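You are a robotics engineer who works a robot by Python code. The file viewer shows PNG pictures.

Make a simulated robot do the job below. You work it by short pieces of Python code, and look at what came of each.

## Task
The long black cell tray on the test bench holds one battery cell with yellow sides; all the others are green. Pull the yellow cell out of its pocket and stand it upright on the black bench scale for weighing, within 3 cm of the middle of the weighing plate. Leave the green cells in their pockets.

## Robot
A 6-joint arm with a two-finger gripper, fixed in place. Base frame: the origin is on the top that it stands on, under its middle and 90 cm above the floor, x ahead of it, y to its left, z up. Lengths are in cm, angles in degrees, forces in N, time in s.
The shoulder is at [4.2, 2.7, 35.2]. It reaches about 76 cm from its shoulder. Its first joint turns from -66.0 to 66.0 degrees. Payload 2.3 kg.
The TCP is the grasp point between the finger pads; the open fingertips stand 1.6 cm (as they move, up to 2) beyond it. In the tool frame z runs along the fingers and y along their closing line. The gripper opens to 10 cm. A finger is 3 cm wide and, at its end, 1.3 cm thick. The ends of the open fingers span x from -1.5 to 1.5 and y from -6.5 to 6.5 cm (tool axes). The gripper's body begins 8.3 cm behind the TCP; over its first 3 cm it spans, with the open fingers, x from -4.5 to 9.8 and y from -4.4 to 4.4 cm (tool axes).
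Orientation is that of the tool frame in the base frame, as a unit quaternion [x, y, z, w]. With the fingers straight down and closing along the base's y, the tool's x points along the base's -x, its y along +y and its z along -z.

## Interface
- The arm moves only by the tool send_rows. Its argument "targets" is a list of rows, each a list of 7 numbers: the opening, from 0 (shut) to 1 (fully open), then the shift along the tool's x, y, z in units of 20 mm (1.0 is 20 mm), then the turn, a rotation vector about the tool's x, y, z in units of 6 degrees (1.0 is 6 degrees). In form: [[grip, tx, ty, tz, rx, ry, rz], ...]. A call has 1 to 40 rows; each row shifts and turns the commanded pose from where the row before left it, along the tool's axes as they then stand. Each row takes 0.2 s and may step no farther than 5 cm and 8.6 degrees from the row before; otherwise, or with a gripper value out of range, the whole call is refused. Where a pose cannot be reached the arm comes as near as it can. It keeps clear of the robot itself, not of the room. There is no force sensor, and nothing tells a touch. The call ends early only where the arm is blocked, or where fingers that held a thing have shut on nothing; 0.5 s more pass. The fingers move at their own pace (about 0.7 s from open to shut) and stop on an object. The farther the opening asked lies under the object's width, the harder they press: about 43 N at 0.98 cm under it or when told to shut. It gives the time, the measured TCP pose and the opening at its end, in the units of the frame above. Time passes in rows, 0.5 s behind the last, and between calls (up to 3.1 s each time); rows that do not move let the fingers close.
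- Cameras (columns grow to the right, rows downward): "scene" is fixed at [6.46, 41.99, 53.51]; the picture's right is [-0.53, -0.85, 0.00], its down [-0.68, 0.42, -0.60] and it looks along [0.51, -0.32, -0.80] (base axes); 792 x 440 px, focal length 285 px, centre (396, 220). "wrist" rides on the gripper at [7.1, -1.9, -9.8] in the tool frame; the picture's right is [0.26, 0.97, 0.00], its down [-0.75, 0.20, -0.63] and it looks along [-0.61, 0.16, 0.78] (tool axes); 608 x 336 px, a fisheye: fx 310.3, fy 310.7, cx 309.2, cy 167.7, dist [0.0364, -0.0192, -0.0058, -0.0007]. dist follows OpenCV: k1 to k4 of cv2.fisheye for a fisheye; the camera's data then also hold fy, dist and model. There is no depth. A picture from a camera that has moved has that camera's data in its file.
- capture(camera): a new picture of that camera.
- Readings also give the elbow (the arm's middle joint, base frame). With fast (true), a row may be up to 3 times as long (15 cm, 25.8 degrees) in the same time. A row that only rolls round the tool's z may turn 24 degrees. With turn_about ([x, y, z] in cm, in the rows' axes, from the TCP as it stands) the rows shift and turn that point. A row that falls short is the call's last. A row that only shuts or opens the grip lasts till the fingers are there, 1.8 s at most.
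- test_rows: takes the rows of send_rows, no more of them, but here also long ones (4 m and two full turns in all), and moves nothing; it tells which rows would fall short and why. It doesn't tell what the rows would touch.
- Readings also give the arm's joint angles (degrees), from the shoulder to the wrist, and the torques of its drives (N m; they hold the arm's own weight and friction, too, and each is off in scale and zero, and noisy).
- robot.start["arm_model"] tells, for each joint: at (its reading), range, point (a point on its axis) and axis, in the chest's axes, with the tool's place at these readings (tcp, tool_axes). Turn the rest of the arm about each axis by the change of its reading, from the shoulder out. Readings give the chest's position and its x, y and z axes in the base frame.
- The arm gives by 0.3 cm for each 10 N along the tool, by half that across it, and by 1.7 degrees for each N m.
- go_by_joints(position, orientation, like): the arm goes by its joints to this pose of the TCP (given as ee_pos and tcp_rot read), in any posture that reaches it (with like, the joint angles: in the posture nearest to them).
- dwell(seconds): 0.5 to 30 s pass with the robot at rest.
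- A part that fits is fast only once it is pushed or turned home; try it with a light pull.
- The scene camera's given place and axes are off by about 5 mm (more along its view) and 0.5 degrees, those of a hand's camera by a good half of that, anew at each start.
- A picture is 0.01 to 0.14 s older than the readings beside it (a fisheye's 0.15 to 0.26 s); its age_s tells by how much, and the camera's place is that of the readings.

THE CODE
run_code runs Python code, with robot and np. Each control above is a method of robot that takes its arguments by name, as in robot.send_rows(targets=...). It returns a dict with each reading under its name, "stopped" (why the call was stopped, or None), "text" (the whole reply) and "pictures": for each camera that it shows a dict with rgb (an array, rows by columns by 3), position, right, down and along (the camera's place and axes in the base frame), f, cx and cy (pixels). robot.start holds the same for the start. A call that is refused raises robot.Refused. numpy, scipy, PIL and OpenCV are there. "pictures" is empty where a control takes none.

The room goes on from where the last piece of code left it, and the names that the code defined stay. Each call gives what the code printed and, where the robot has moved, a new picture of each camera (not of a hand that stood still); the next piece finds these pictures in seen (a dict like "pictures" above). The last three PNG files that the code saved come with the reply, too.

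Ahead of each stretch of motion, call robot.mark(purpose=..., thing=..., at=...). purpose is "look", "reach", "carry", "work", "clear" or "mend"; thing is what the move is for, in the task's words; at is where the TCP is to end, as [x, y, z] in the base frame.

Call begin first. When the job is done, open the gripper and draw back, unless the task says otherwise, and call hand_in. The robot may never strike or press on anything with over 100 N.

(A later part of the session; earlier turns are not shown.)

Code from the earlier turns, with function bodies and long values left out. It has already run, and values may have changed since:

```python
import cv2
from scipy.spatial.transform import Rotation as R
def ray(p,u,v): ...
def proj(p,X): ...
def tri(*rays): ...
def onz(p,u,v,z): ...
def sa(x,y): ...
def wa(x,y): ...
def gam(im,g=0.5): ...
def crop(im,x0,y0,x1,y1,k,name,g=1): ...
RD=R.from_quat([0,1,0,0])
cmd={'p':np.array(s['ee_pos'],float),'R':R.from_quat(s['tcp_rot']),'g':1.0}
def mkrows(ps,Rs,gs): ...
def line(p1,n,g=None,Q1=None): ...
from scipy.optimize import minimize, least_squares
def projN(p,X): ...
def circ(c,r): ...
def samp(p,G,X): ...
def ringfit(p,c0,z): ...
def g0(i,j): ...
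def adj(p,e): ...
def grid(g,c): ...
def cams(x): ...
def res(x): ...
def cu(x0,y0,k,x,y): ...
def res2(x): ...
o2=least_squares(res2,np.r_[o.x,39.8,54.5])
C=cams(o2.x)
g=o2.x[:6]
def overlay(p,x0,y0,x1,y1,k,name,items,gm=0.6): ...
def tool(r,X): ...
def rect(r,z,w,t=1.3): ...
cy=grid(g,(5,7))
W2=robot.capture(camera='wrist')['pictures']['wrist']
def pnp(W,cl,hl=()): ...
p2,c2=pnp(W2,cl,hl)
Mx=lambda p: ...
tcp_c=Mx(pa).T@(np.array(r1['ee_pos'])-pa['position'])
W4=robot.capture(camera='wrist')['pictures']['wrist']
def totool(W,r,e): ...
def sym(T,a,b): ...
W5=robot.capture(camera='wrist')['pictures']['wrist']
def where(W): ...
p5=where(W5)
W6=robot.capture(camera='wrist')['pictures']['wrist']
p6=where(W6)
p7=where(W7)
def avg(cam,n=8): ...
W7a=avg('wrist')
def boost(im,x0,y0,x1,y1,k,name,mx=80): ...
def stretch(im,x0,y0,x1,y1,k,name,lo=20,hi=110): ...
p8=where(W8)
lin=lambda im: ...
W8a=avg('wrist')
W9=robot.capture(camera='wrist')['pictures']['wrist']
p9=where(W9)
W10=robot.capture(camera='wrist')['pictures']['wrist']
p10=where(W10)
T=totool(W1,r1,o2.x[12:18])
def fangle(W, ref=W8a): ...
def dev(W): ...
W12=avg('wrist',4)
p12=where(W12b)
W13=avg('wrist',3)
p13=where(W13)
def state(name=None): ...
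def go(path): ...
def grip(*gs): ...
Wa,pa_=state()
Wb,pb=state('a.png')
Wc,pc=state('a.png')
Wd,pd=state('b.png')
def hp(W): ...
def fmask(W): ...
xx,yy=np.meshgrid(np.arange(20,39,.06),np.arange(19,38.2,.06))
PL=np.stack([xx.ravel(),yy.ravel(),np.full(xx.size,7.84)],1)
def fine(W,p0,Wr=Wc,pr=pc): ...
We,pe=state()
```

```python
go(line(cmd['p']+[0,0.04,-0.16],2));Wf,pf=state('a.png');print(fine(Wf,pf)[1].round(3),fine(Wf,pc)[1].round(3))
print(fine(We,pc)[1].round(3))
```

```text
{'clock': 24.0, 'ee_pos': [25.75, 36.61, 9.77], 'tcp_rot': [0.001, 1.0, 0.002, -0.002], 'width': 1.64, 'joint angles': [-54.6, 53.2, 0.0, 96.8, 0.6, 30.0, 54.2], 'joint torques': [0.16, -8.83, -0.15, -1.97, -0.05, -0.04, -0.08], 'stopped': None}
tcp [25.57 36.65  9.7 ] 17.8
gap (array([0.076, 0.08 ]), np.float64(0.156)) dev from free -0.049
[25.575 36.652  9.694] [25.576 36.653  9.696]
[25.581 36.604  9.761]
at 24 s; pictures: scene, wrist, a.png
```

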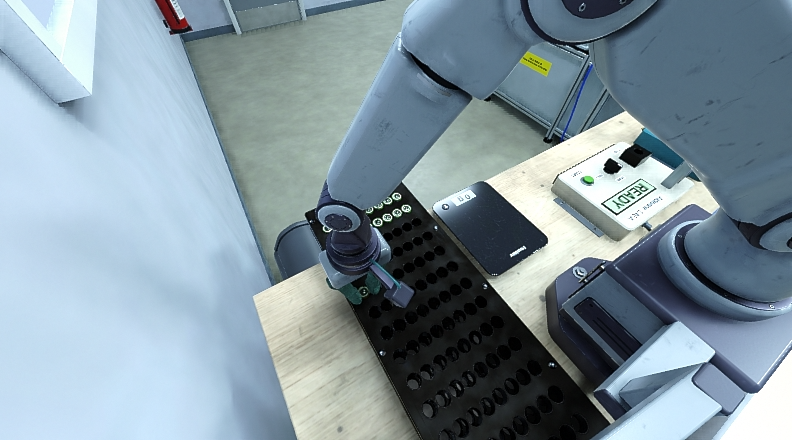

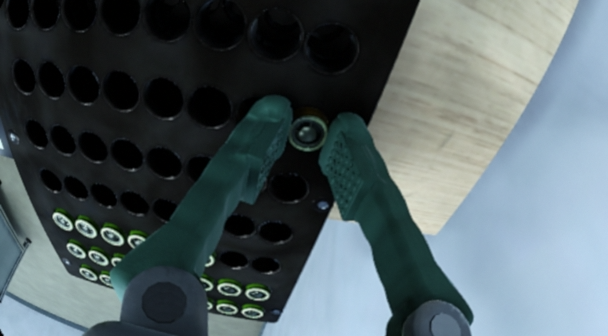

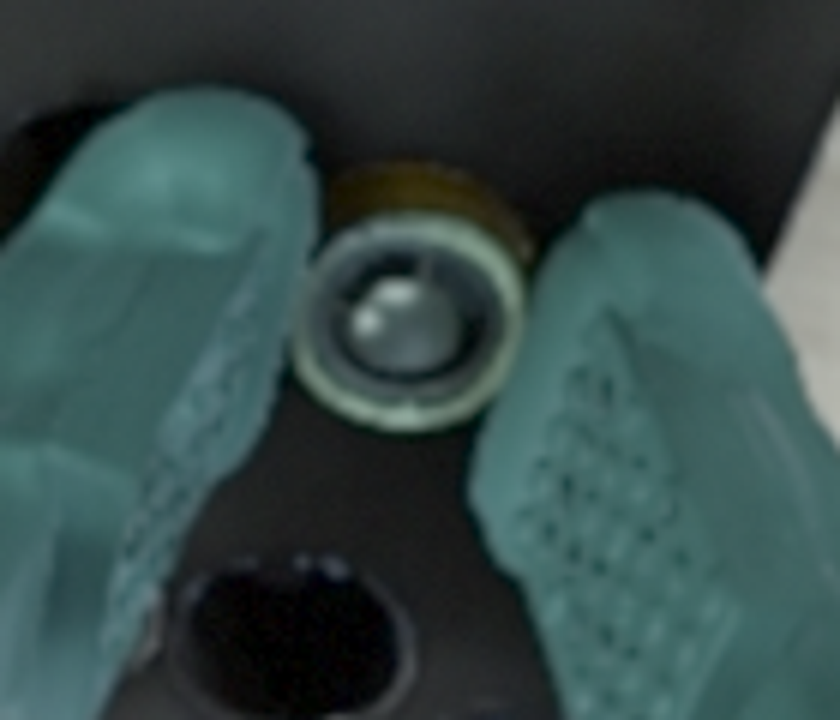

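```python
robot.mark(purpose='mend',thing='yellow cell',at=[25.7,36.55,9.75])
p0=cmd['p'].copy();print(p0)
ps=[p0,p0+[0,0,-.1],p0+[0,0,-.1],p0+[0,0,-.1],p0+[0,0,-.1],p0+[0,0,.1],p0+[0,0,.22]]
go((ps,[cmd['R']]*7,[.21,.21,.21,.177,.177,.177,.177]))
Wg,pg=state('a.png');print(fine(Wg,pc)[1].round(3))
```

```text
[25.73 36.66  9.63]
{'clock': 26.1, 'ee_pos': [25.61, 36.68, 9.72], 'tcp_rot': [0.001, 1.0, 0.002, -0.002], 'width': 1.78, 'joint angles': [-54.9, 53.2, 0.0, 96.9, 0.6, 29.8, 54.5], 'joint torques': [-0.04, -12.76, -0.12, -2.51, 0.06, 0.13, -0.09], 'stopped': None}
tcp [25.49 36.69  9.63] 18.3
gap (array([0.156, 0.165]), np.float64(0.32)) dev from free -0.049
[25.488 36.688  9.607]
at 26 s; pictures: scene, wrist, a.png
```

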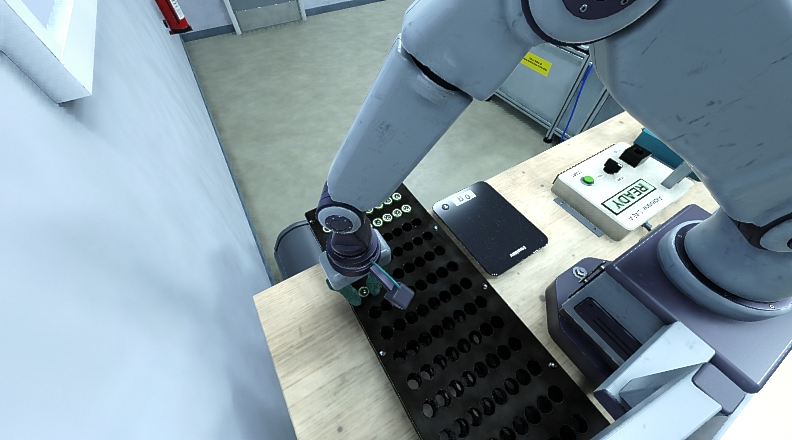

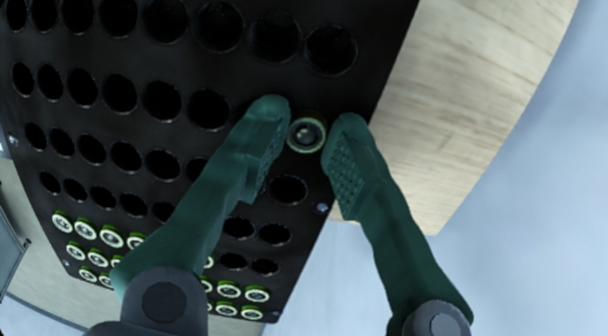

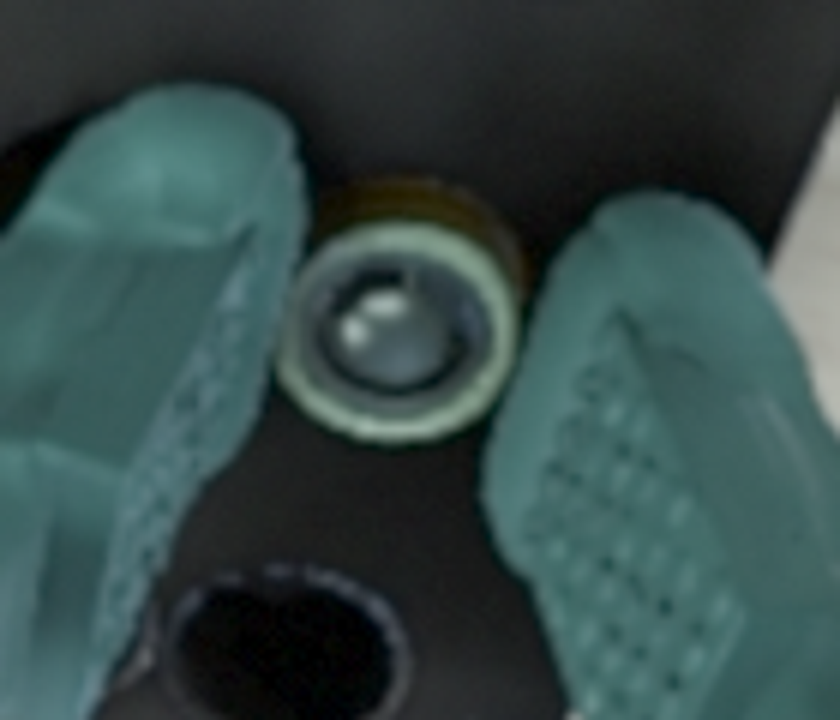

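```python
grip(0.145);Wh,ph=state('a.png');print(fine(Wh,pc)[1].round(3))
```

```text
{'clock': 26.7, 'ee_pos': [25.62, 36.69, 9.77], 'tcp_rot': [0.001, 1.0, 0.002, -0.002], 'width': 1.52, 'joint angles': [-54.9, 53.2, 0.0, 96.9, 0.6, 29.9, 54.5], 'joint torques': [0.11, -12.07, -0.15, -2.2, 0.02, -0.05, -0.09], 'stopped': None}
tcp [25.46 36.73  9.72] 17.3
gap (array([0.   , 0.013]), np.float64(0.013)) dev from free -0.028
[25.459 36.734  9.698]
at 27 s; pictures: scene, wrist, a.png
```

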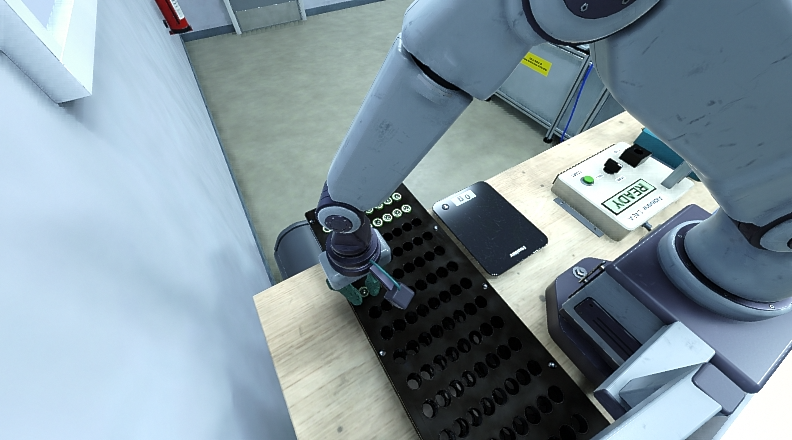

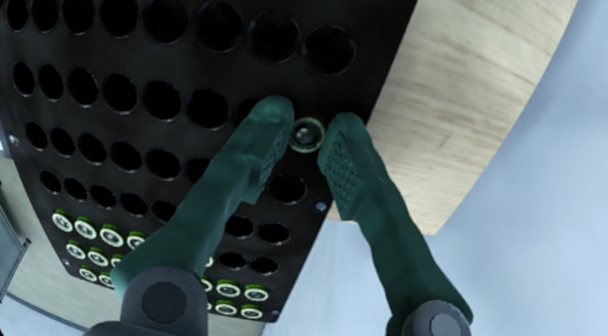

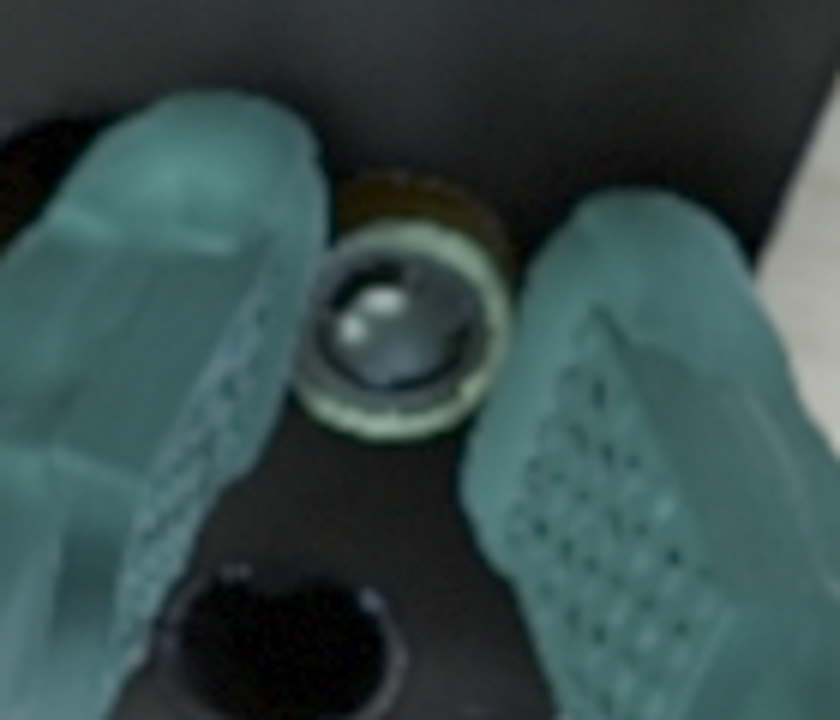

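```python
for dz in(-0.25,-0.3):
    go(line(cmd['p']+[0,0,dz],2));Wi,pi_=state('a.png');print(cmd['p'],fine(Wi,pc)[1].round(3))
```

```text
{'clock': 27.6, 'ee_pos': [25.67, 36.52, 9.8], 'tcp_rot': [0.001, 1.0, 0.003, -0.002], 'width': 1.52, 'joint angles': [-54.8, 53.2, 0.0, 97.0, 0.7, 29.7, 54.3], 'joint torques': [0.11, -9.3, -0.12, -2.08, -0.22, -0.07, -0.08], 'stopped': None}
tcp [25.51 36.65  9.72] 17.9
gap (array([0.   , 0.013]), np.float64(0.013)) dev from free -0.028
[25.73 36.66  9.6 ] [25.507 36.648  9.704]
{'clock': 28.0, 'ee_pos': [25.68, 36.52, 9.77], 'tcp_rot': [0.001, 1.0, 0.003, -0.003], 'width': 1.52, 'joint angles': [-54.7, 53.2, 0.0, 96.9, 0.7, 29.8, 54.2], 'joint torques': [1.27, -6.47, -0.12, -2.03, -0.33, -0.84, -0.14], 'stopped': None}
tcp [25.51 36.68  9.71] 21.6
gap (array([-0.004,  0.013]), np.float64(0.009)) dev from free -0.032
[25.73 36.66  9.3 ] [25.515 36.686  9.697]
at 28 s; pictures: scene, wrist, a.png
```

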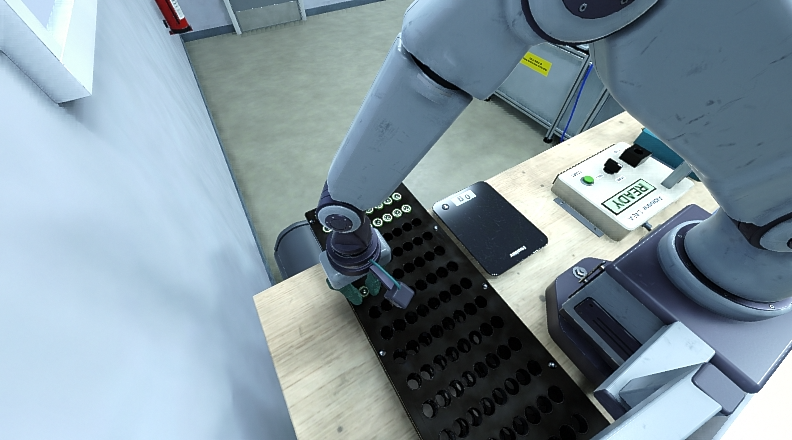

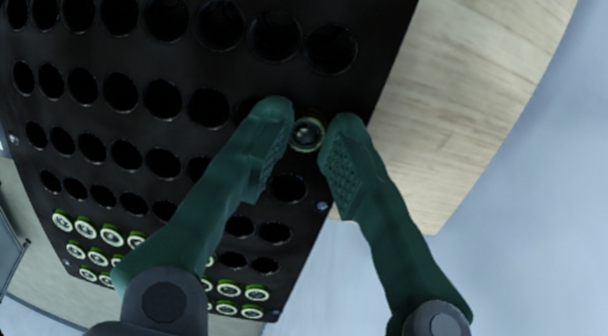

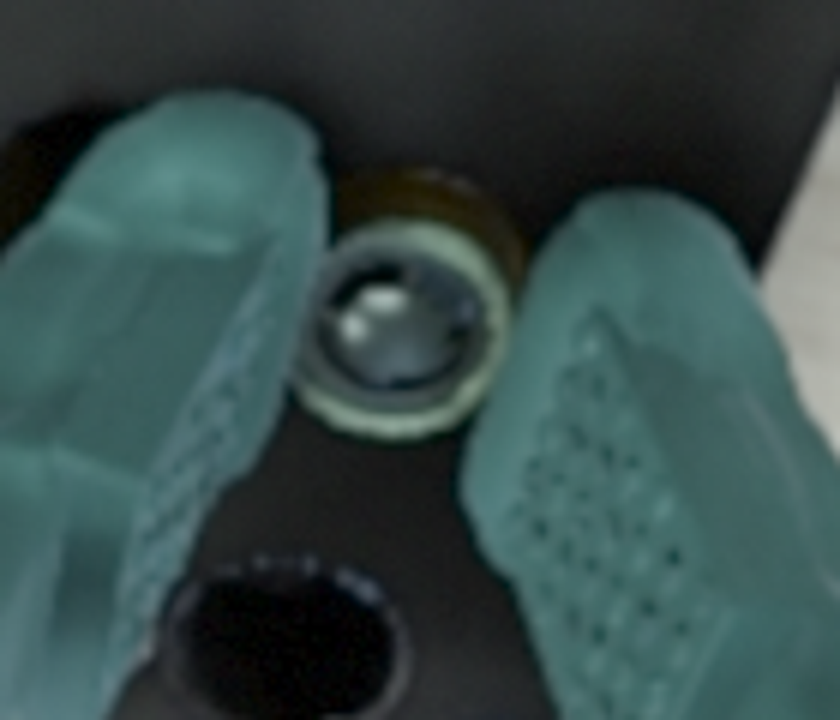

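```python
def cellfit(W,p):
    G=lin(W['rgb'])[...,1];pts=[]
    an=np.r_[np.arange(-42,43,6),np.arange(138,223,6)];rs=np.arange(.6,1.25,.01)
    c=cy.copy()
    for it_ in range(2):
        pts=[]
        for a in np.radians(an):
            u=np.array([np.cos(a),np.sin(a),0]);v=samp(p,G,c+rs[:,None]*u);k=np.argmax(v[5:45])+5
            j=k+np.argmax(v[k:]<v[k]*.5);r_=rs[j-1]+.01*(v[j-1]-v[k]*.5)/(v[j-1]-v[j]);pts.append(c[:2]+r_*u[:2])
        pts=np.array(pts);oo=least_squares(lambda q:np.linalg.norm(pts-q[:2],axis=1)-q[2],[*c[:2],.92],loss='soft_l1',f_scale=.02);c[:2]=oo.x[:2]
    # yellow band: how far down the side the colour goes
    Y=W['rgb'][...,0].astype(float)-W['rgb'][...,2];ds=np.arange(0,.9,.01)
    v=np.mean([samp(p,Y,c+.915*np.array([np.cos(a),np.sin(a),0])-ds[:,None]*[0,0,1]) for a in np.radians(np.arange(175,216,4))],0)
    k=np.argmax(v);th=(v[k]+v[-10:].mean())/2
    return oo.x.round(3),ds[k+np.argmax(v[k:]<th)]
ALL=(('2',W2,p2),('5',W5,p5),('6',W6,p6),('7',W7a,p7),('8',W8a,p8),('9',W9,p9),('10',W10,p10),('12',W12,p12),('13',W13,p13),('a',Wa,pa_),('b',Wb,pc),('c',Wc,pc),('d',Wd,pd),('e',We,pc),('f',Wf,pc),('g',Wg,pc),('h',Wh,pc),('i',Wi,pc))
for n,W,p in ALL:
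    p,t=fine(W,p);q,h=cellfit(W,p);print(n,t.round(3),'w',round(1.41+fangle(W)[1],3),'cell',q,h,'rel',(q[:2]-t[:2]).round(3))
print(fine(W4,p2)[1])
```

```text
2 [25.501 36.535  9.69 ] w 3.012 cell [25.599 36.522  0.913] 0.64 rel [ 0.098 -0.013]
5 [25.516 36.49   9.663] w 2.665 cell [25.601 36.52   0.912] 0.68 rel [0.085 0.03 ]
6 [25.564 36.643  9.586] w 1.704 cell [25.599 36.524  0.911] 0.67 rel [ 0.035 -0.119]
7 [25.589 36.694  9.625] w 1.245 cell [25.592 36.539  0.915] 0.65 rel [ 0.003 -0.155]
8 [25.652 36.664 10.56 ] w 1.41 cell [25.577 36.521  0.92 ] 0.65 rel [-0.075 -0.143]
9 [25.587 36.58   9.608] w 1.908 cell [25.601 36.527  0.916] 0.67 rel [ 0.014 -0.053]
10 [25.616 36.668  9.589] w 1.606 cell [25.59  36.531  0.914] 0.66 rel [-0.026 -0.137]
12 [25.68  36.685  9.658] w 1.392 cell [25.636 36.51   0.905] 0.68 rel [-0.044 -0.175]
13 [25.249 36.734  9.781] w 1.388 cell [25.65  36.541  0.903] 0.76 rel [ 0.401 -0.193]
a [25.272 36.633  9.615] w 1.891 cell [25.641 36.558  0.906] 0.71 rel [ 0.369 -0.075]
b [25.478 36.688  9.575] w 1.592 cell [25.675 36.55   0.907] 0.6900000000000001 rel [ 0.197 -0.138]
c [25.474 36.689  9.578] w 1.588 cell [25.676 36.551  0.907] 0.66 rel [ 0.202 -0.138]
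d [25.53  36.635  9.964] w 1.592 cell [25.639 36.548  0.911] 0.71 rel [ 0.109 -0.087]
e [25.581 36.604  9.761] w 1.588 cell [25.648 36.551  0.908] 0.7000000000000001 rel [ 0.067 -0.053]
f [25.576 36.653  9.696] w 1.566 cell [25.658 36.599  0.904] 0.73 rel [ 0.082 -0.054]
g [25.488 36.688  9.607] w 1.73 cell [25.623 36.548  0.915] 0.74 rel [ 0.135 -0.14 ]
h [25.459 36.734  9.698] w 1.423 cell [25.637 36.599  0.912] 0.7000000000000001 rel [ 0.178 -0.135]
i [25.515 36.686  9.697] w 1.419 cell [25.684 36.556  0.908] 0.72 rel [ 0.169 -0.13 ]
[25.52607558 36.55482111  9.74588557]
at 28 s; pictures: none, as the robot has not moved
```

```python
import matplotlib;matplotlib.use('Agg');import matplotlib.pyplot as plt
def ridge(W,T):
    a=lin(W['rgb']);G=a[...,1]-a[...,0];o=T['position'];out=[]
    for b in np.radians(np.arange(22,44,.25)):
        ts=np.arange(-.25,.55,.0005);D=np.stack([-np.sin(b)+0*ts,ts,np.cos(b)+0*ts],1)
        v=samp(T,G,o+D*13);m=v>0.006;k0=np.searchsorted(ts,.135)
        if m[k0] or not m[:k0].any() or not m[k0:].any(): continue
        l=k0-np.argmax(m[:k0][::-1]);r_=k0+np.argmax(m[k0:])
        lo=l-1-np.argmax(~m[:l-1][::-1]);ro=r_+1+np.argmax(~m[r_+1:])
        row=[np.degrees(b)]
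        for tl,tr in((ts[l],ts[r_]),(ts[lo],ts[min(ro,len(ts)-1)])):
            d=-2*o[1]/(tl+tr);row+=[o[0]-d*np.sin(b),o[1]+d*tr,o[2]+d*np.cos(b)]
        out.append(row)
    return np.array(out)
for W in(W2,W5):
    print(ridge(W,T)[::2].round(2))
S9=robot.capture(camera='scene')['pictures']['scene'];Sc=adj(S9,o2.x[6:12])
for c in((0,0),(1,0),(2,0),(0,1)): print(ringfit(Sc,grid(g,c)[:2],g[2])[0]-ringfit(C['S0'],grid(g,c)[:2],g[2])[0])
```

```text
Traceback (most recent call last):
  File "code35", line 2, in <module>
    import matplotlib;matplotlib.use('Agg');import matplotlib.pyplot as plt
    ^^^^^^^^^^^^^^^^^
ModuleNotFoundError: No module named 'matplotlib'
at 28 s; pictures: none, as the robot has not moved
```

```python
def ridge(W,T):
    a=lin(W['rgb']);G=a[...,1]-a[...,0];G[a[...,0]>.15]=0;o=T['position'];out=[]
    for b in np.radians(np.arange(22,44,.25)):
        ts=np.arange(-.25,.55,.0005);D=np.stack([-np.sin(b)+0*ts,ts,np.cos(b)+0*ts],1)
        v=samp(T,G,o+D*13);m=v>0.012;k0=np.searchsorted(ts,.135)
        kl=np.searchsorted(ts,.062);kr=np.searchsorted(ts,.222)
        if not m[:kl].any() or not m[kr:].any(): continue
        l=kl-np.argmax(m[:kl][::-1]);r_=kr+np.argmax(m[kr:])
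        lo=l-1-np.argmax(~m[:l-1][::-1]);ro=r_+1+np.argmax(~m[r_+1:])
        row=[np.degrees(b)]
        for tl,tr in((ts[l],ts[r_]),(ts[lo],ts[min(ro,len(ts)-1)])):
            d=-2*o[1]/(tl+tr);row+=[o[0]-d*np.sin(b),o[1]+d*tr,o[2]+d*np.cos(b)]
        out.append(row)
    return np.array(out)
for W in(W5,):
    print(ridge(W,T)[::2].round(2))
S9=robot.capture(camera='scene')['pictures']['scene'];Sc=adj(S9,o2.x[6:12])
for c in((1,0),(2,0),(2,1)): print(ringfit(Sc,grid(g,c)[:2],g[2])[0]-ringfit(C['S0'],grid(g,c)[:2],g[2])[0])
```

```text
[[ 26.25   1.98   1.81   0.04   1.35   2.27   1.31]
 [ 26.75   1.58   1.58   0.6    1.51   2.54   0.73]
 [ 27.25   1.32   1.51   0.87   1.29   2.68   0.93]
 [ 27.75   1.31   1.46   0.65   1.18   2.82   0.92]
 [ 28.25   1.15   1.4    0.73   1.06   2.91   0.9 ]
 [ 28.75   1.02   1.34   0.74   1.07   2.94   0.64]
 [ 29.25   0.9    1.31   0.74   1.01   2.99   0.54]
 [ 29.75   0.78   1.29   0.72   1.03   3.02   0.29]
 [ 30.25   0.62   1.3    0.78   1.01   3.04   0.11]
 [ 30.75   0.51   1.29   0.75   0.9    3.08   0.09]
 [ 31.25   0.34   1.29   0.81   0.87   3.1   -0.06]
 [ 31.75   0.21   1.29   0.8    0.82   3.15  -0.18]
 [ 32.25   0.09   1.29   0.78   0.83   3.18  -0.39]
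 [ 32.75  -0.07   1.29   0.82   0.88   3.2   -0.65]
 [ 33.25  -0.18   1.29   0.78   0.91   3.22  -0.88]
 [ 33.75  -0.35   1.3    0.84   0.84   3.27  -0.95]
 [ 34.25  -0.46   1.29   0.79   0.76   3.34  -1.  ]
 [ 34.75  -0.63   1.3    0.83   0.74   3.36  -1.15]
 [ 35.25  -0.73   1.3    0.76   0.76   3.35  -1.34]
 [ 35.75  -0.93   1.32   0.83   0.75   3.36  -1.49]
 [ 36.25  -1.08   1.36   0.85   0.74   3.37  -1.63]
 [ 36.75  -1.15   1.38   0.73   0.73   3.38  -1.78]
 [ 37.25  -1.23   1.45   0.64   0.72   3.4   -1.92]
 [ 37.75  -1.31   1.52   0.55   0.76   3.45  -2.12]
 [ 38.25  -1.32   1.56   0.38   0.76   3.49  -2.27]
 [ 38.75  -1.16   1.62  -0.02   0.72   3.53  -2.36]
 [ 39.25  -1.04   1.64  -0.34   0.76   3.54  -2.54]
 [ 39.75  -1.04   1.67  -0.51   0.76   3.54  -2.68]
 [ 40.25  -0.99   1.66  -0.75 -16.36   8.34  17.41]
 [ 40.75  -1.08   1.73  -0.8  -16.25   8.37  16.8 ]
 [ 41.25  -1.12   1.76  -0.92  -2.54   2.39   0.69]
 [ 41.75  -1.22   1.78  -0.98 -16.96   8.65  16.66]
 [ 42.25  -1.08   1.8   -1.29  -2.32   2.36   0.07]
 [ 42.75  -1.01   1.79  -1.52  -2.27   2.36  -0.16]
 [ 43.25  -1.76   1.82  -0.88 -20.83   9.77  19.39]
 [ 43.75  -1.97   1.85  -0.82 -23.29  10.57  21.45]]
[0.01040744 0.00890091]
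[0.0203058  0.01966312]
[0.0144148  0.00066103]
at 28 s; pictures: none, as the robot has not moved
```

```python
RT=0.73;HL=0.82
def tipc(w,sg,x=HL):
    yc=w/2+.015+RT;return np.array([x,sg*yc,-7.3+np.sqrt(8.55**2-(3.2-yc)**2)])
def ori(pitch,roll): return R.from_euler('x',roll,degrees=True)*R.from_euler('y',-pitch,degrees=True)*RD
CELL=np.array([26.06,36.69,7.98])   # cell axis at tray level, in commanded coordinates
T['position']=np.array([7.04,-1.85,-10.12])
def report(name=None):
    W=avg('wrist',3);p=adj(W,o2.x[12:18]);p['position']=p['position']+[-.17,.12,-.12]
    p,t=fine(W,p);p,t=fine(W,p);Q=Mx(p)@Mx(T).T;o_=p['position']-Q@T['position'];w=1.41+fangle(W)[1]
    q,h=cellfit(W,p);ref=np.array([25.62,36.55,7.86])
    print('w',round(w,3),'asked',cmd['g']*10,'A',(o_+Q@tipc(w,-1)-ref-[0,0,RT]).round(3),'B',(o_+Q@tipc(w,1)-ref-[0,0,RT]).round(3),'cell',(q-[25.62,36.55,0]).round(3),'band',round(h,2))
    if name: crop(W['rgb'],235,60,385,200,6,name,0.6)
    return W,p
_=report()
Q=ori(13,4.5);pt=CELL+[0,-1.68,RT]-Q.apply(tipc(1.87,-1));print(pt)
p0=cmd['p'].copy();Q0=cmd['R'];rv=(Q0.inv()*Q).as_rotvec()
us=[0,.15,.45,.8,1,1,1];zs=[10.0,10.4,10.6,10.6,10.45,10.15,pt[2]-.15]
ps=[np.r_[(p0+(pt-p0)*u)[:2],z] for u,z in zip(us,zs)];Qs=[Q0*R.from_rotvec(rv*u) for u in us]
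path=(ps,Qs,[.145,.145]+[.187]*5);print(robot.test_rows(targets=mkrows(*path))['text'])
robot.mark(purpose='mend',thing='yellow cell',at=pt.tolist())
go(path);Wj,pj=report('a.png')
```

```text
w 1.423 asked 1.45 A [-1.123 -1.492  0.149] B [-1.118  1.421  0.149] cell [0.065 0.005 0.908] band 0.72
[26.60843204 36.58520025 10.10761444]
every row is in reach
{'clock': 29.7, 'ee_pos': [26.81, 36.58, 10.0], 'tcp_rot': [0.004, 0.993, 0.039, 0.113], 'width': 1.87, 'joint angles': [-58.1, 50.4, 0.0, 107.3, -37.2, 14.5, 94.0], 'joint torques': [-0.05, -11.5, -0.13, -1.53, 0.14, -0.13, -0.14], 'stopped': None}
w 1.739 asked 1.87 A [ 0.067 -1.543  0.119] B [0.061 1.678 0.358] cell [0.02  0.024 0.924] band 0.62
at 30 s; pictures: scene, wrist, a.png
```

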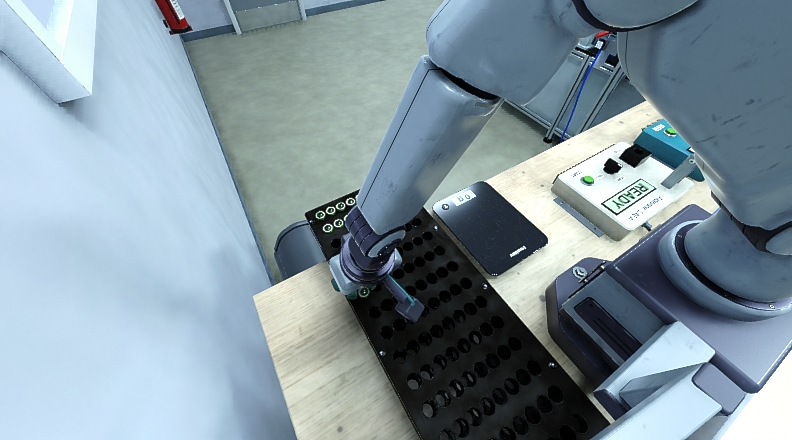

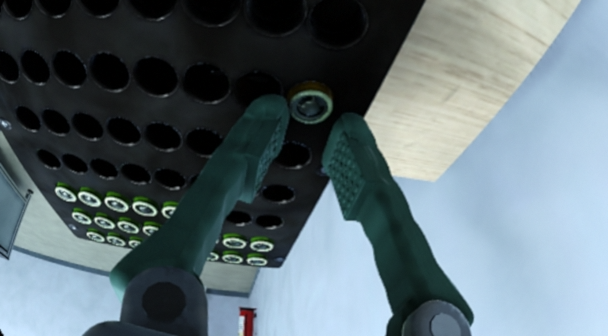

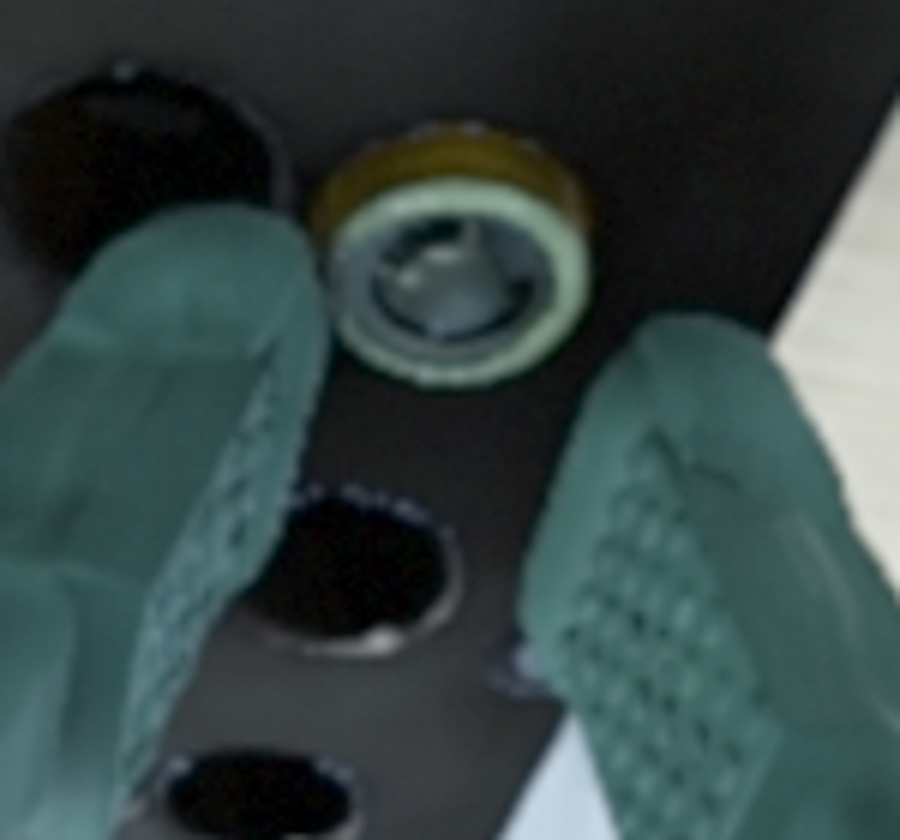

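```python
go(line(cmd['p']+[-0.12,-0.1,-0.33],3));Wk,pk=report('a.png')
```

```text
{'clock': 30.7, 'ee_pos': [26.47, 36.4, 9.9], 'tcp_rot': [0.004, 0.993, 0.038, 0.114], 'width': 1.87, 'joint angles': [-58.1, 50.4, 0.0, 107.8, -38.6, 14.1, 95.5], 'joint torques': [-0.35, -6.71, -0.17, -1.46, 0.01, -0.38, -0.04], 'stopped': None}
w 1.739 asked 1.87 A [-0.033 -1.727 -0.166] B [-0.036  1.493  0.07 ] cell [0.036 0.001 0.925] band 0.61
at 31 s; pictures: scene, wrist, a.png
```

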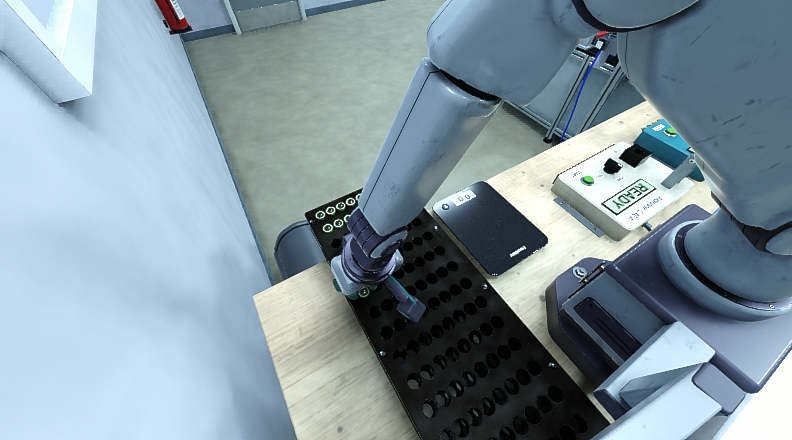

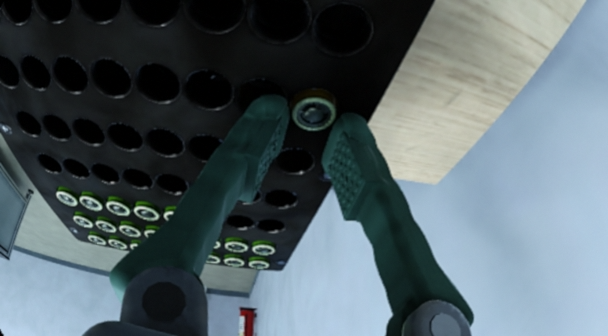

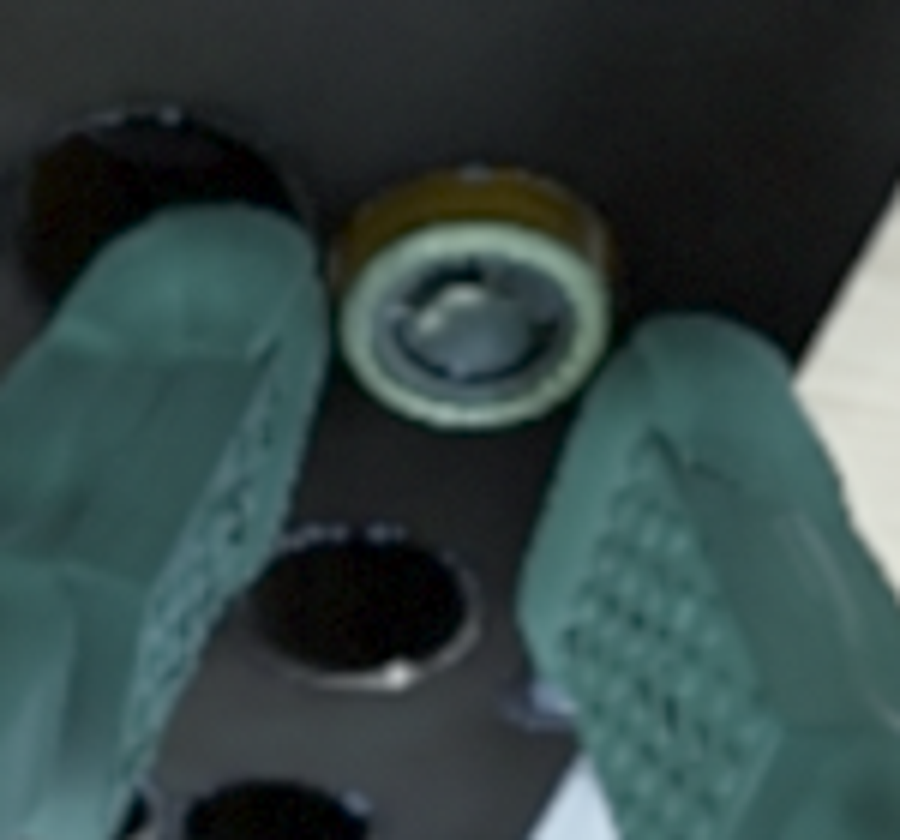

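```python
go(line(cmd['p']+[0,0.42,0.12],4));Wl,pl=report('a.png')
```

```text
{'clock': 31.8, 'ee_pos': [26.36, 36.6, 9.75], 'tcp_rot': [0.004, 0.993, 0.034, 0.113], 'width': 1.95, 'joint angles': [-58.3, 50.6, 0.0, 107.1, -37.1, 15.1, 94.1], 'joint torques': [-2.05, -10.52, -0.16, -3.8, 0.35, -2.14, -0.05], 'stopped': None}
w 1.797 asked 1.87 A [-0.09  -1.711 -0.166] B [-0.096  1.568  0.05 ] cell [ 0.031 -0.001  0.926] band 0.55
at 32 s; pictures: scene, wrist, a.png
```

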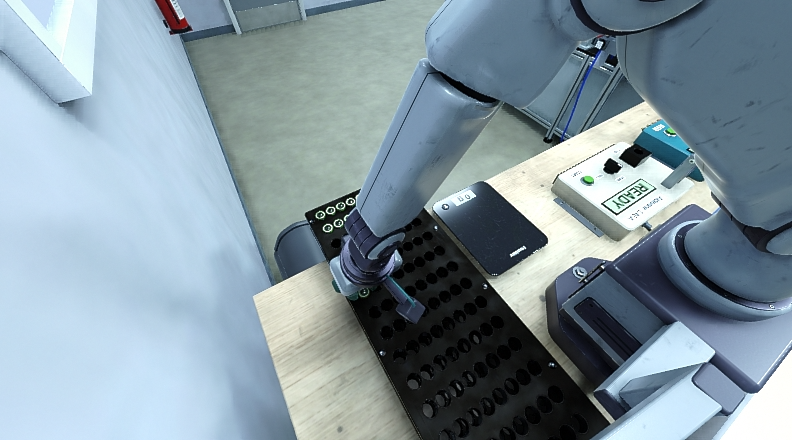

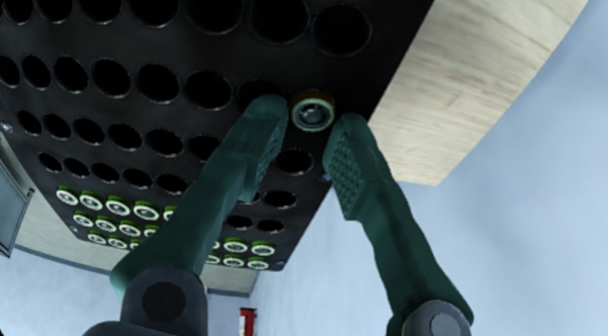

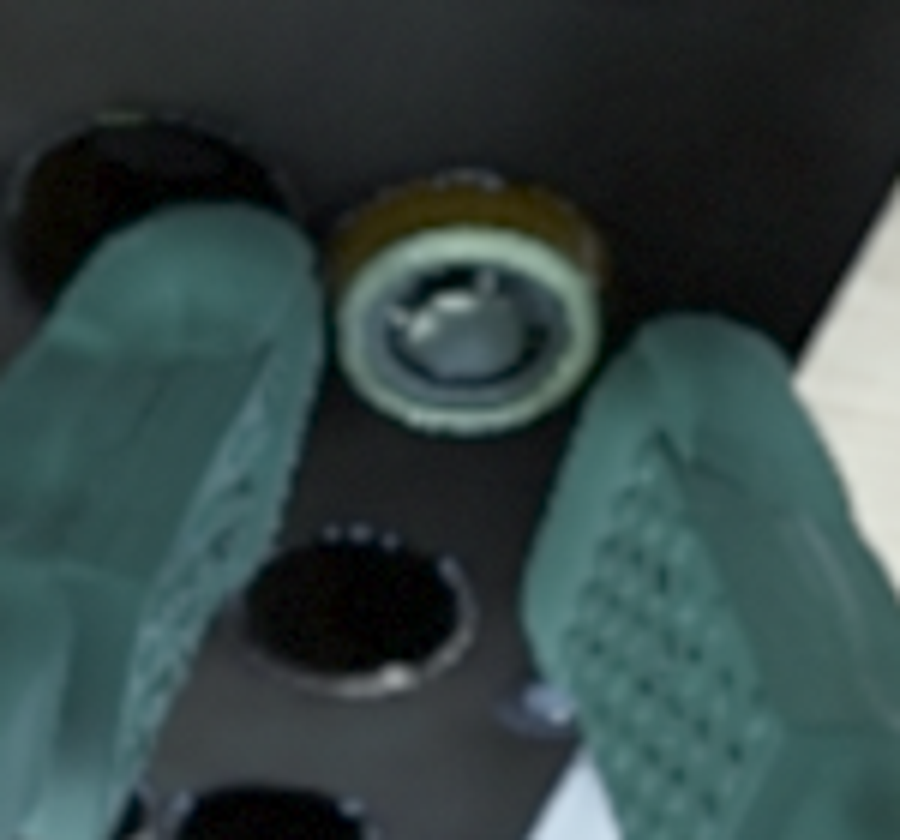

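```python
go(line(cmd['p']+[0,-0.33,0.16],3));Wm,pm=report('a.png')
```

```text
{'clock': 32.4, 'ee_pos': [26.32, 36.61, 9.8], 'tcp_rot': [0.003, 0.993, 0.036, 0.114], 'width': 1.93, 'joint angles': [-58.3, 50.4, 0.0, 107.5, -37.5, 14.6, 94.4], 'joint torques': [0.29, -12.27, -0.13, -2.68, 0.01, -0.86, -0.12], 'stopped': None}
w 1.748 asked 1.87 A [-0.137 -1.662 -0.124] B [-0.146  1.568  0.096] cell [ 0.023 -0.005  0.923] band 0.54
at 32 s; pictures: scene, wrist, a.png
```

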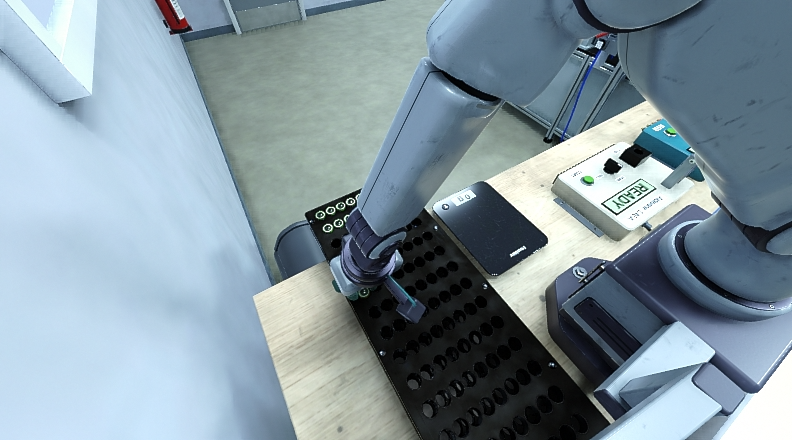

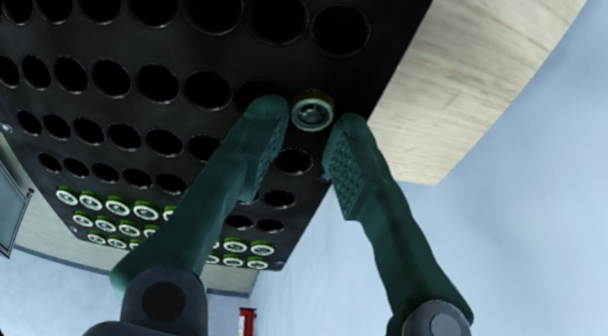

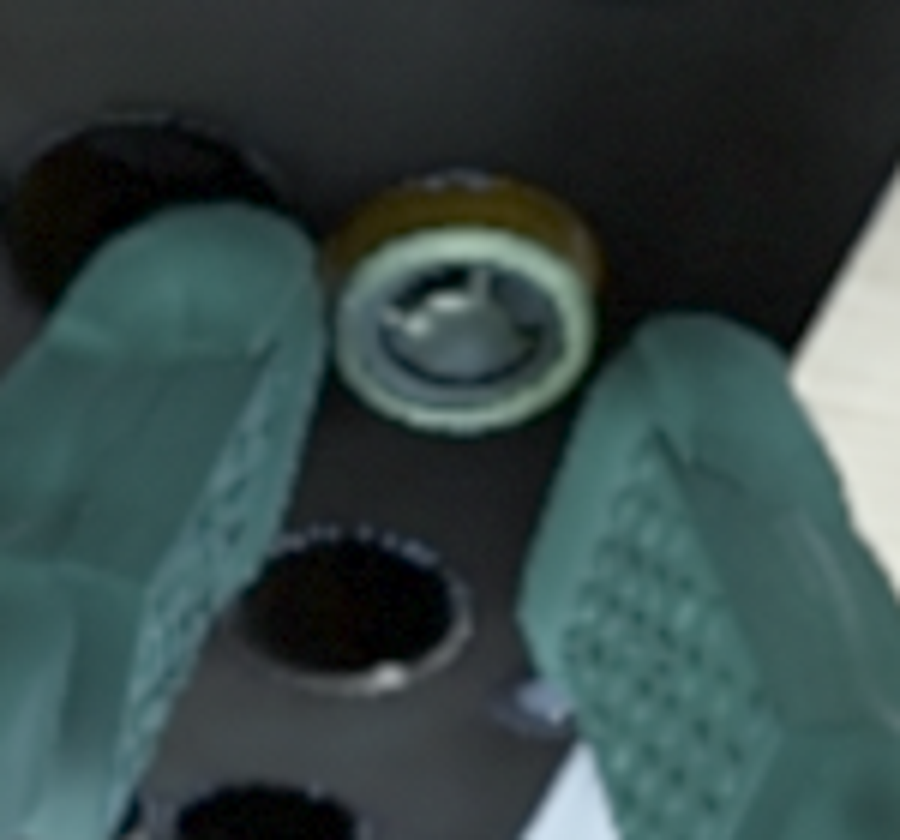

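```python
go(line(cmd['p']+[0.03,0.18,0.08],3));Wn,pn=report('a.png')
```

```text
{'clock': 33.3, 'ee_pos': [26.55, 36.51, 10.07], 'tcp_rot': [0.004, 0.993, 0.039, 0.113], 'width': 1.88, 'joint angles': [-58.3, 50.2, 0.0, 107.3, -36.8, 14.7, 93.8], 'joint torques': [-0.23, -11.86, -0.14, -2.39, -0.01, -0.1, -0.12], 'stopped': None}
w 1.744 asked 1.87 A [-0.015 -1.499  0.047] B [-0.016  1.726  0.288] cell [0.026 0.008 0.931] band 0.64
at 33 s; pictures: scene, wrist, a.png
```

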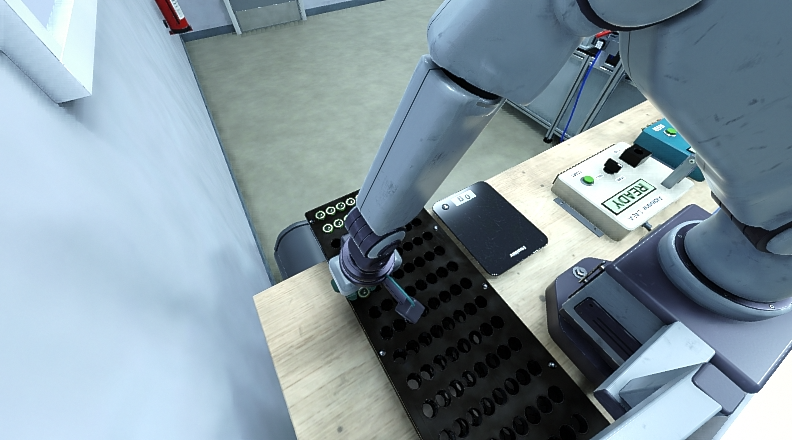

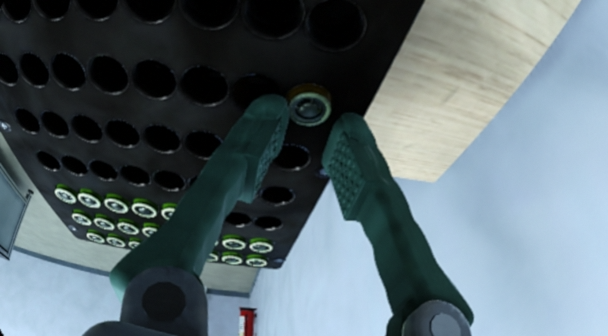

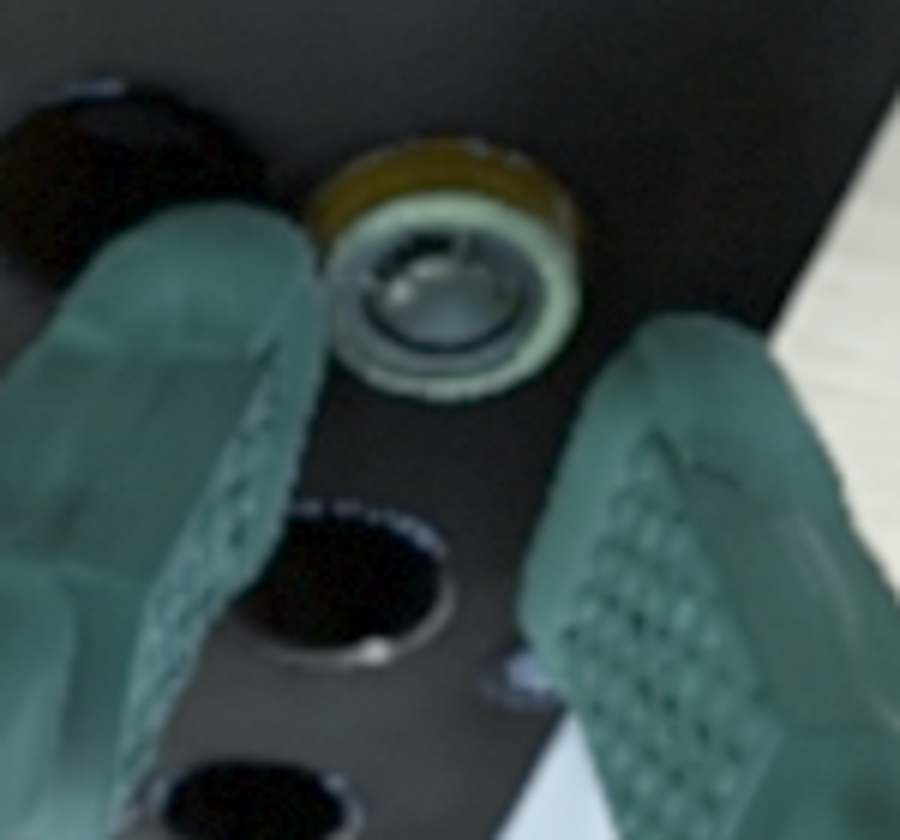

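```python
go(line(cmd['p']+[0,0,-0.22],2));Wo,po=report('a.png')
go(line(cmd['p']+[0,0.25,0],3));Wp,pp=report('b.png')
```

```text
{'clock': 33.9, 'ee_pos': [26.41, 36.66, 10.03], 'tcp_rot': [0.003, 0.993, 0.036, 0.114], 'width': 1.88, 'joint angles': [-58.3, 50.4, 0.0, 107.1, -36.7, 14.8, 93.7], 'joint torques': [-0.09, -8.69, -0.07, -2.42, -0.1, -0.78, -0.07], 'stopped': None}
w 1.748 asked 1.87 A [-0.089 -1.488 -0.049] B [-0.087  1.742  0.178] cell [-0.001  0.054  0.922] band 0.6
{'clock': 34.6, 'ee_pos': [26.42, 36.7, 10.02], 'tcp_rot': [0.003, 0.993, 0.035, 0.112], 'width': 1.95, 'joint angles': [-58.4, 50.5, 0.0, 106.7, -35.9, 15.4, 92.9], 'joint torques': [-1.01, -8.97, -0.19, -4.04, -0.05, -2.05, -0.07], 'stopped': None}
w 1.757 asked 1.87 A [-0.082 -1.48  -0.047] B [-0.083  1.76   0.174] cell [0.008 0.059 0.922] band 0.63
at 35 s; pictures: scene, wrist, a.png, b.png
```

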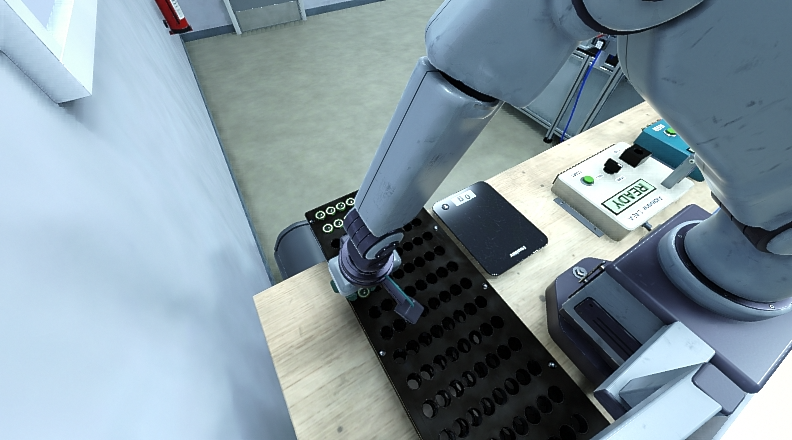

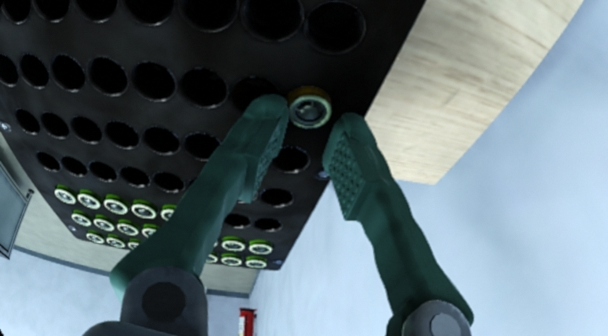

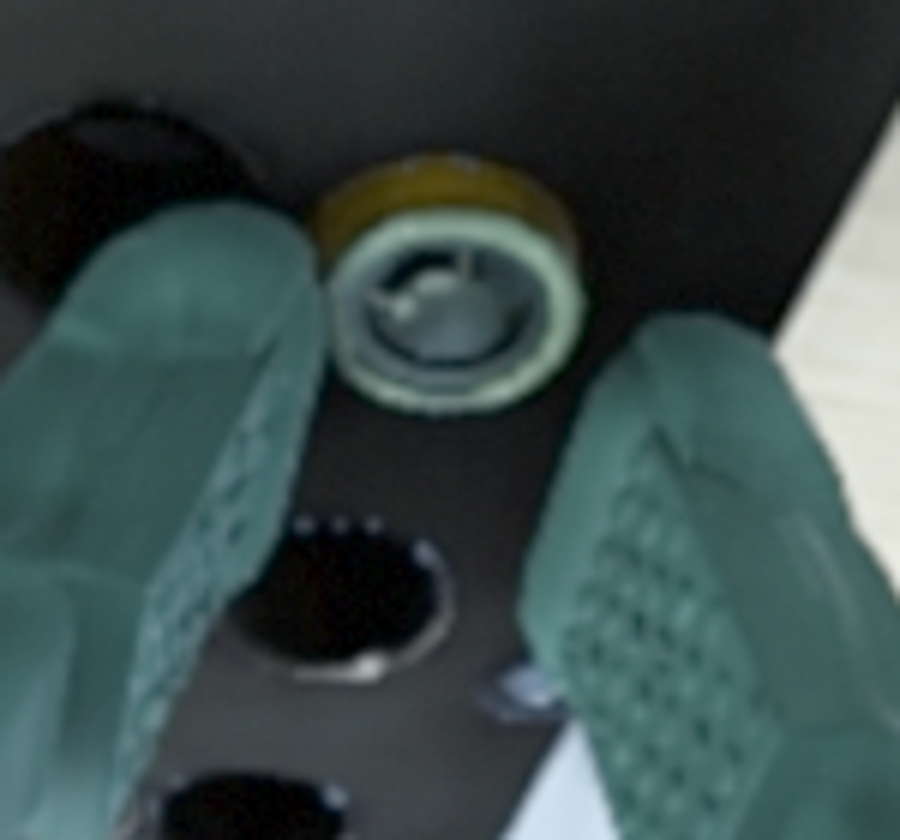

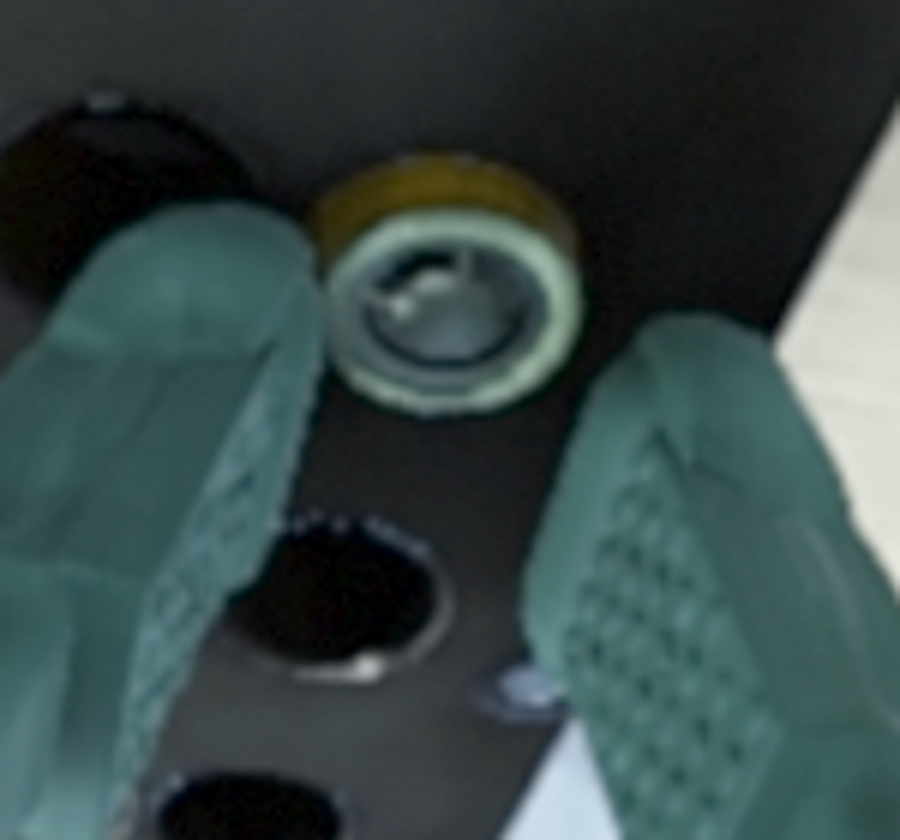

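```python
def pivot(Q1,pt_tool,n,shift=(0,0,0),g1=None):
    Q0=cmd['R'];c=cmd['p']+Q0.apply(pt_tool);rv=(Q0.inv()*Q1).as_rotvec();u=np.arange(1,n+1)/n;u=u*u*(3-2*u)
    Qs=[Q0*R.from_rotvec(rv*a) for a in u]
    return [c+a*np.array(shift)-Q.apply(pt_tool) for a,Q in zip(u,Qs)],Qs,[cmd['g'] if g1 is None else g1]*n
go(pivot(ori(13,1.9),tipc(1.87,-1),3,(0,-0.12,0)));Wq,pq=report('a.png')
```

```text
{'clock': 35.7, 'ee_pos': [26.48, 36.78, 9.8], 'tcp_rot': [0.002, 0.994, 0.013, 0.113], 'width': 1.91, 'joint angles': [-59.0, 51.3, 0.0, 104.4, -32.9, 19.1, 89.9], 'joint torques': [0.29, -9.68, -0.15, -2.96, -0.09, -0.86, -0.1], 'stopped': None}
w 1.757 asked 1.87 A [-0.076 -1.458 -0.035] B [-0.079  1.788  0.052] cell [0.006 0.067 0.932] band 0.59
at 36 s; pictures: scene, wrist, a.png
```

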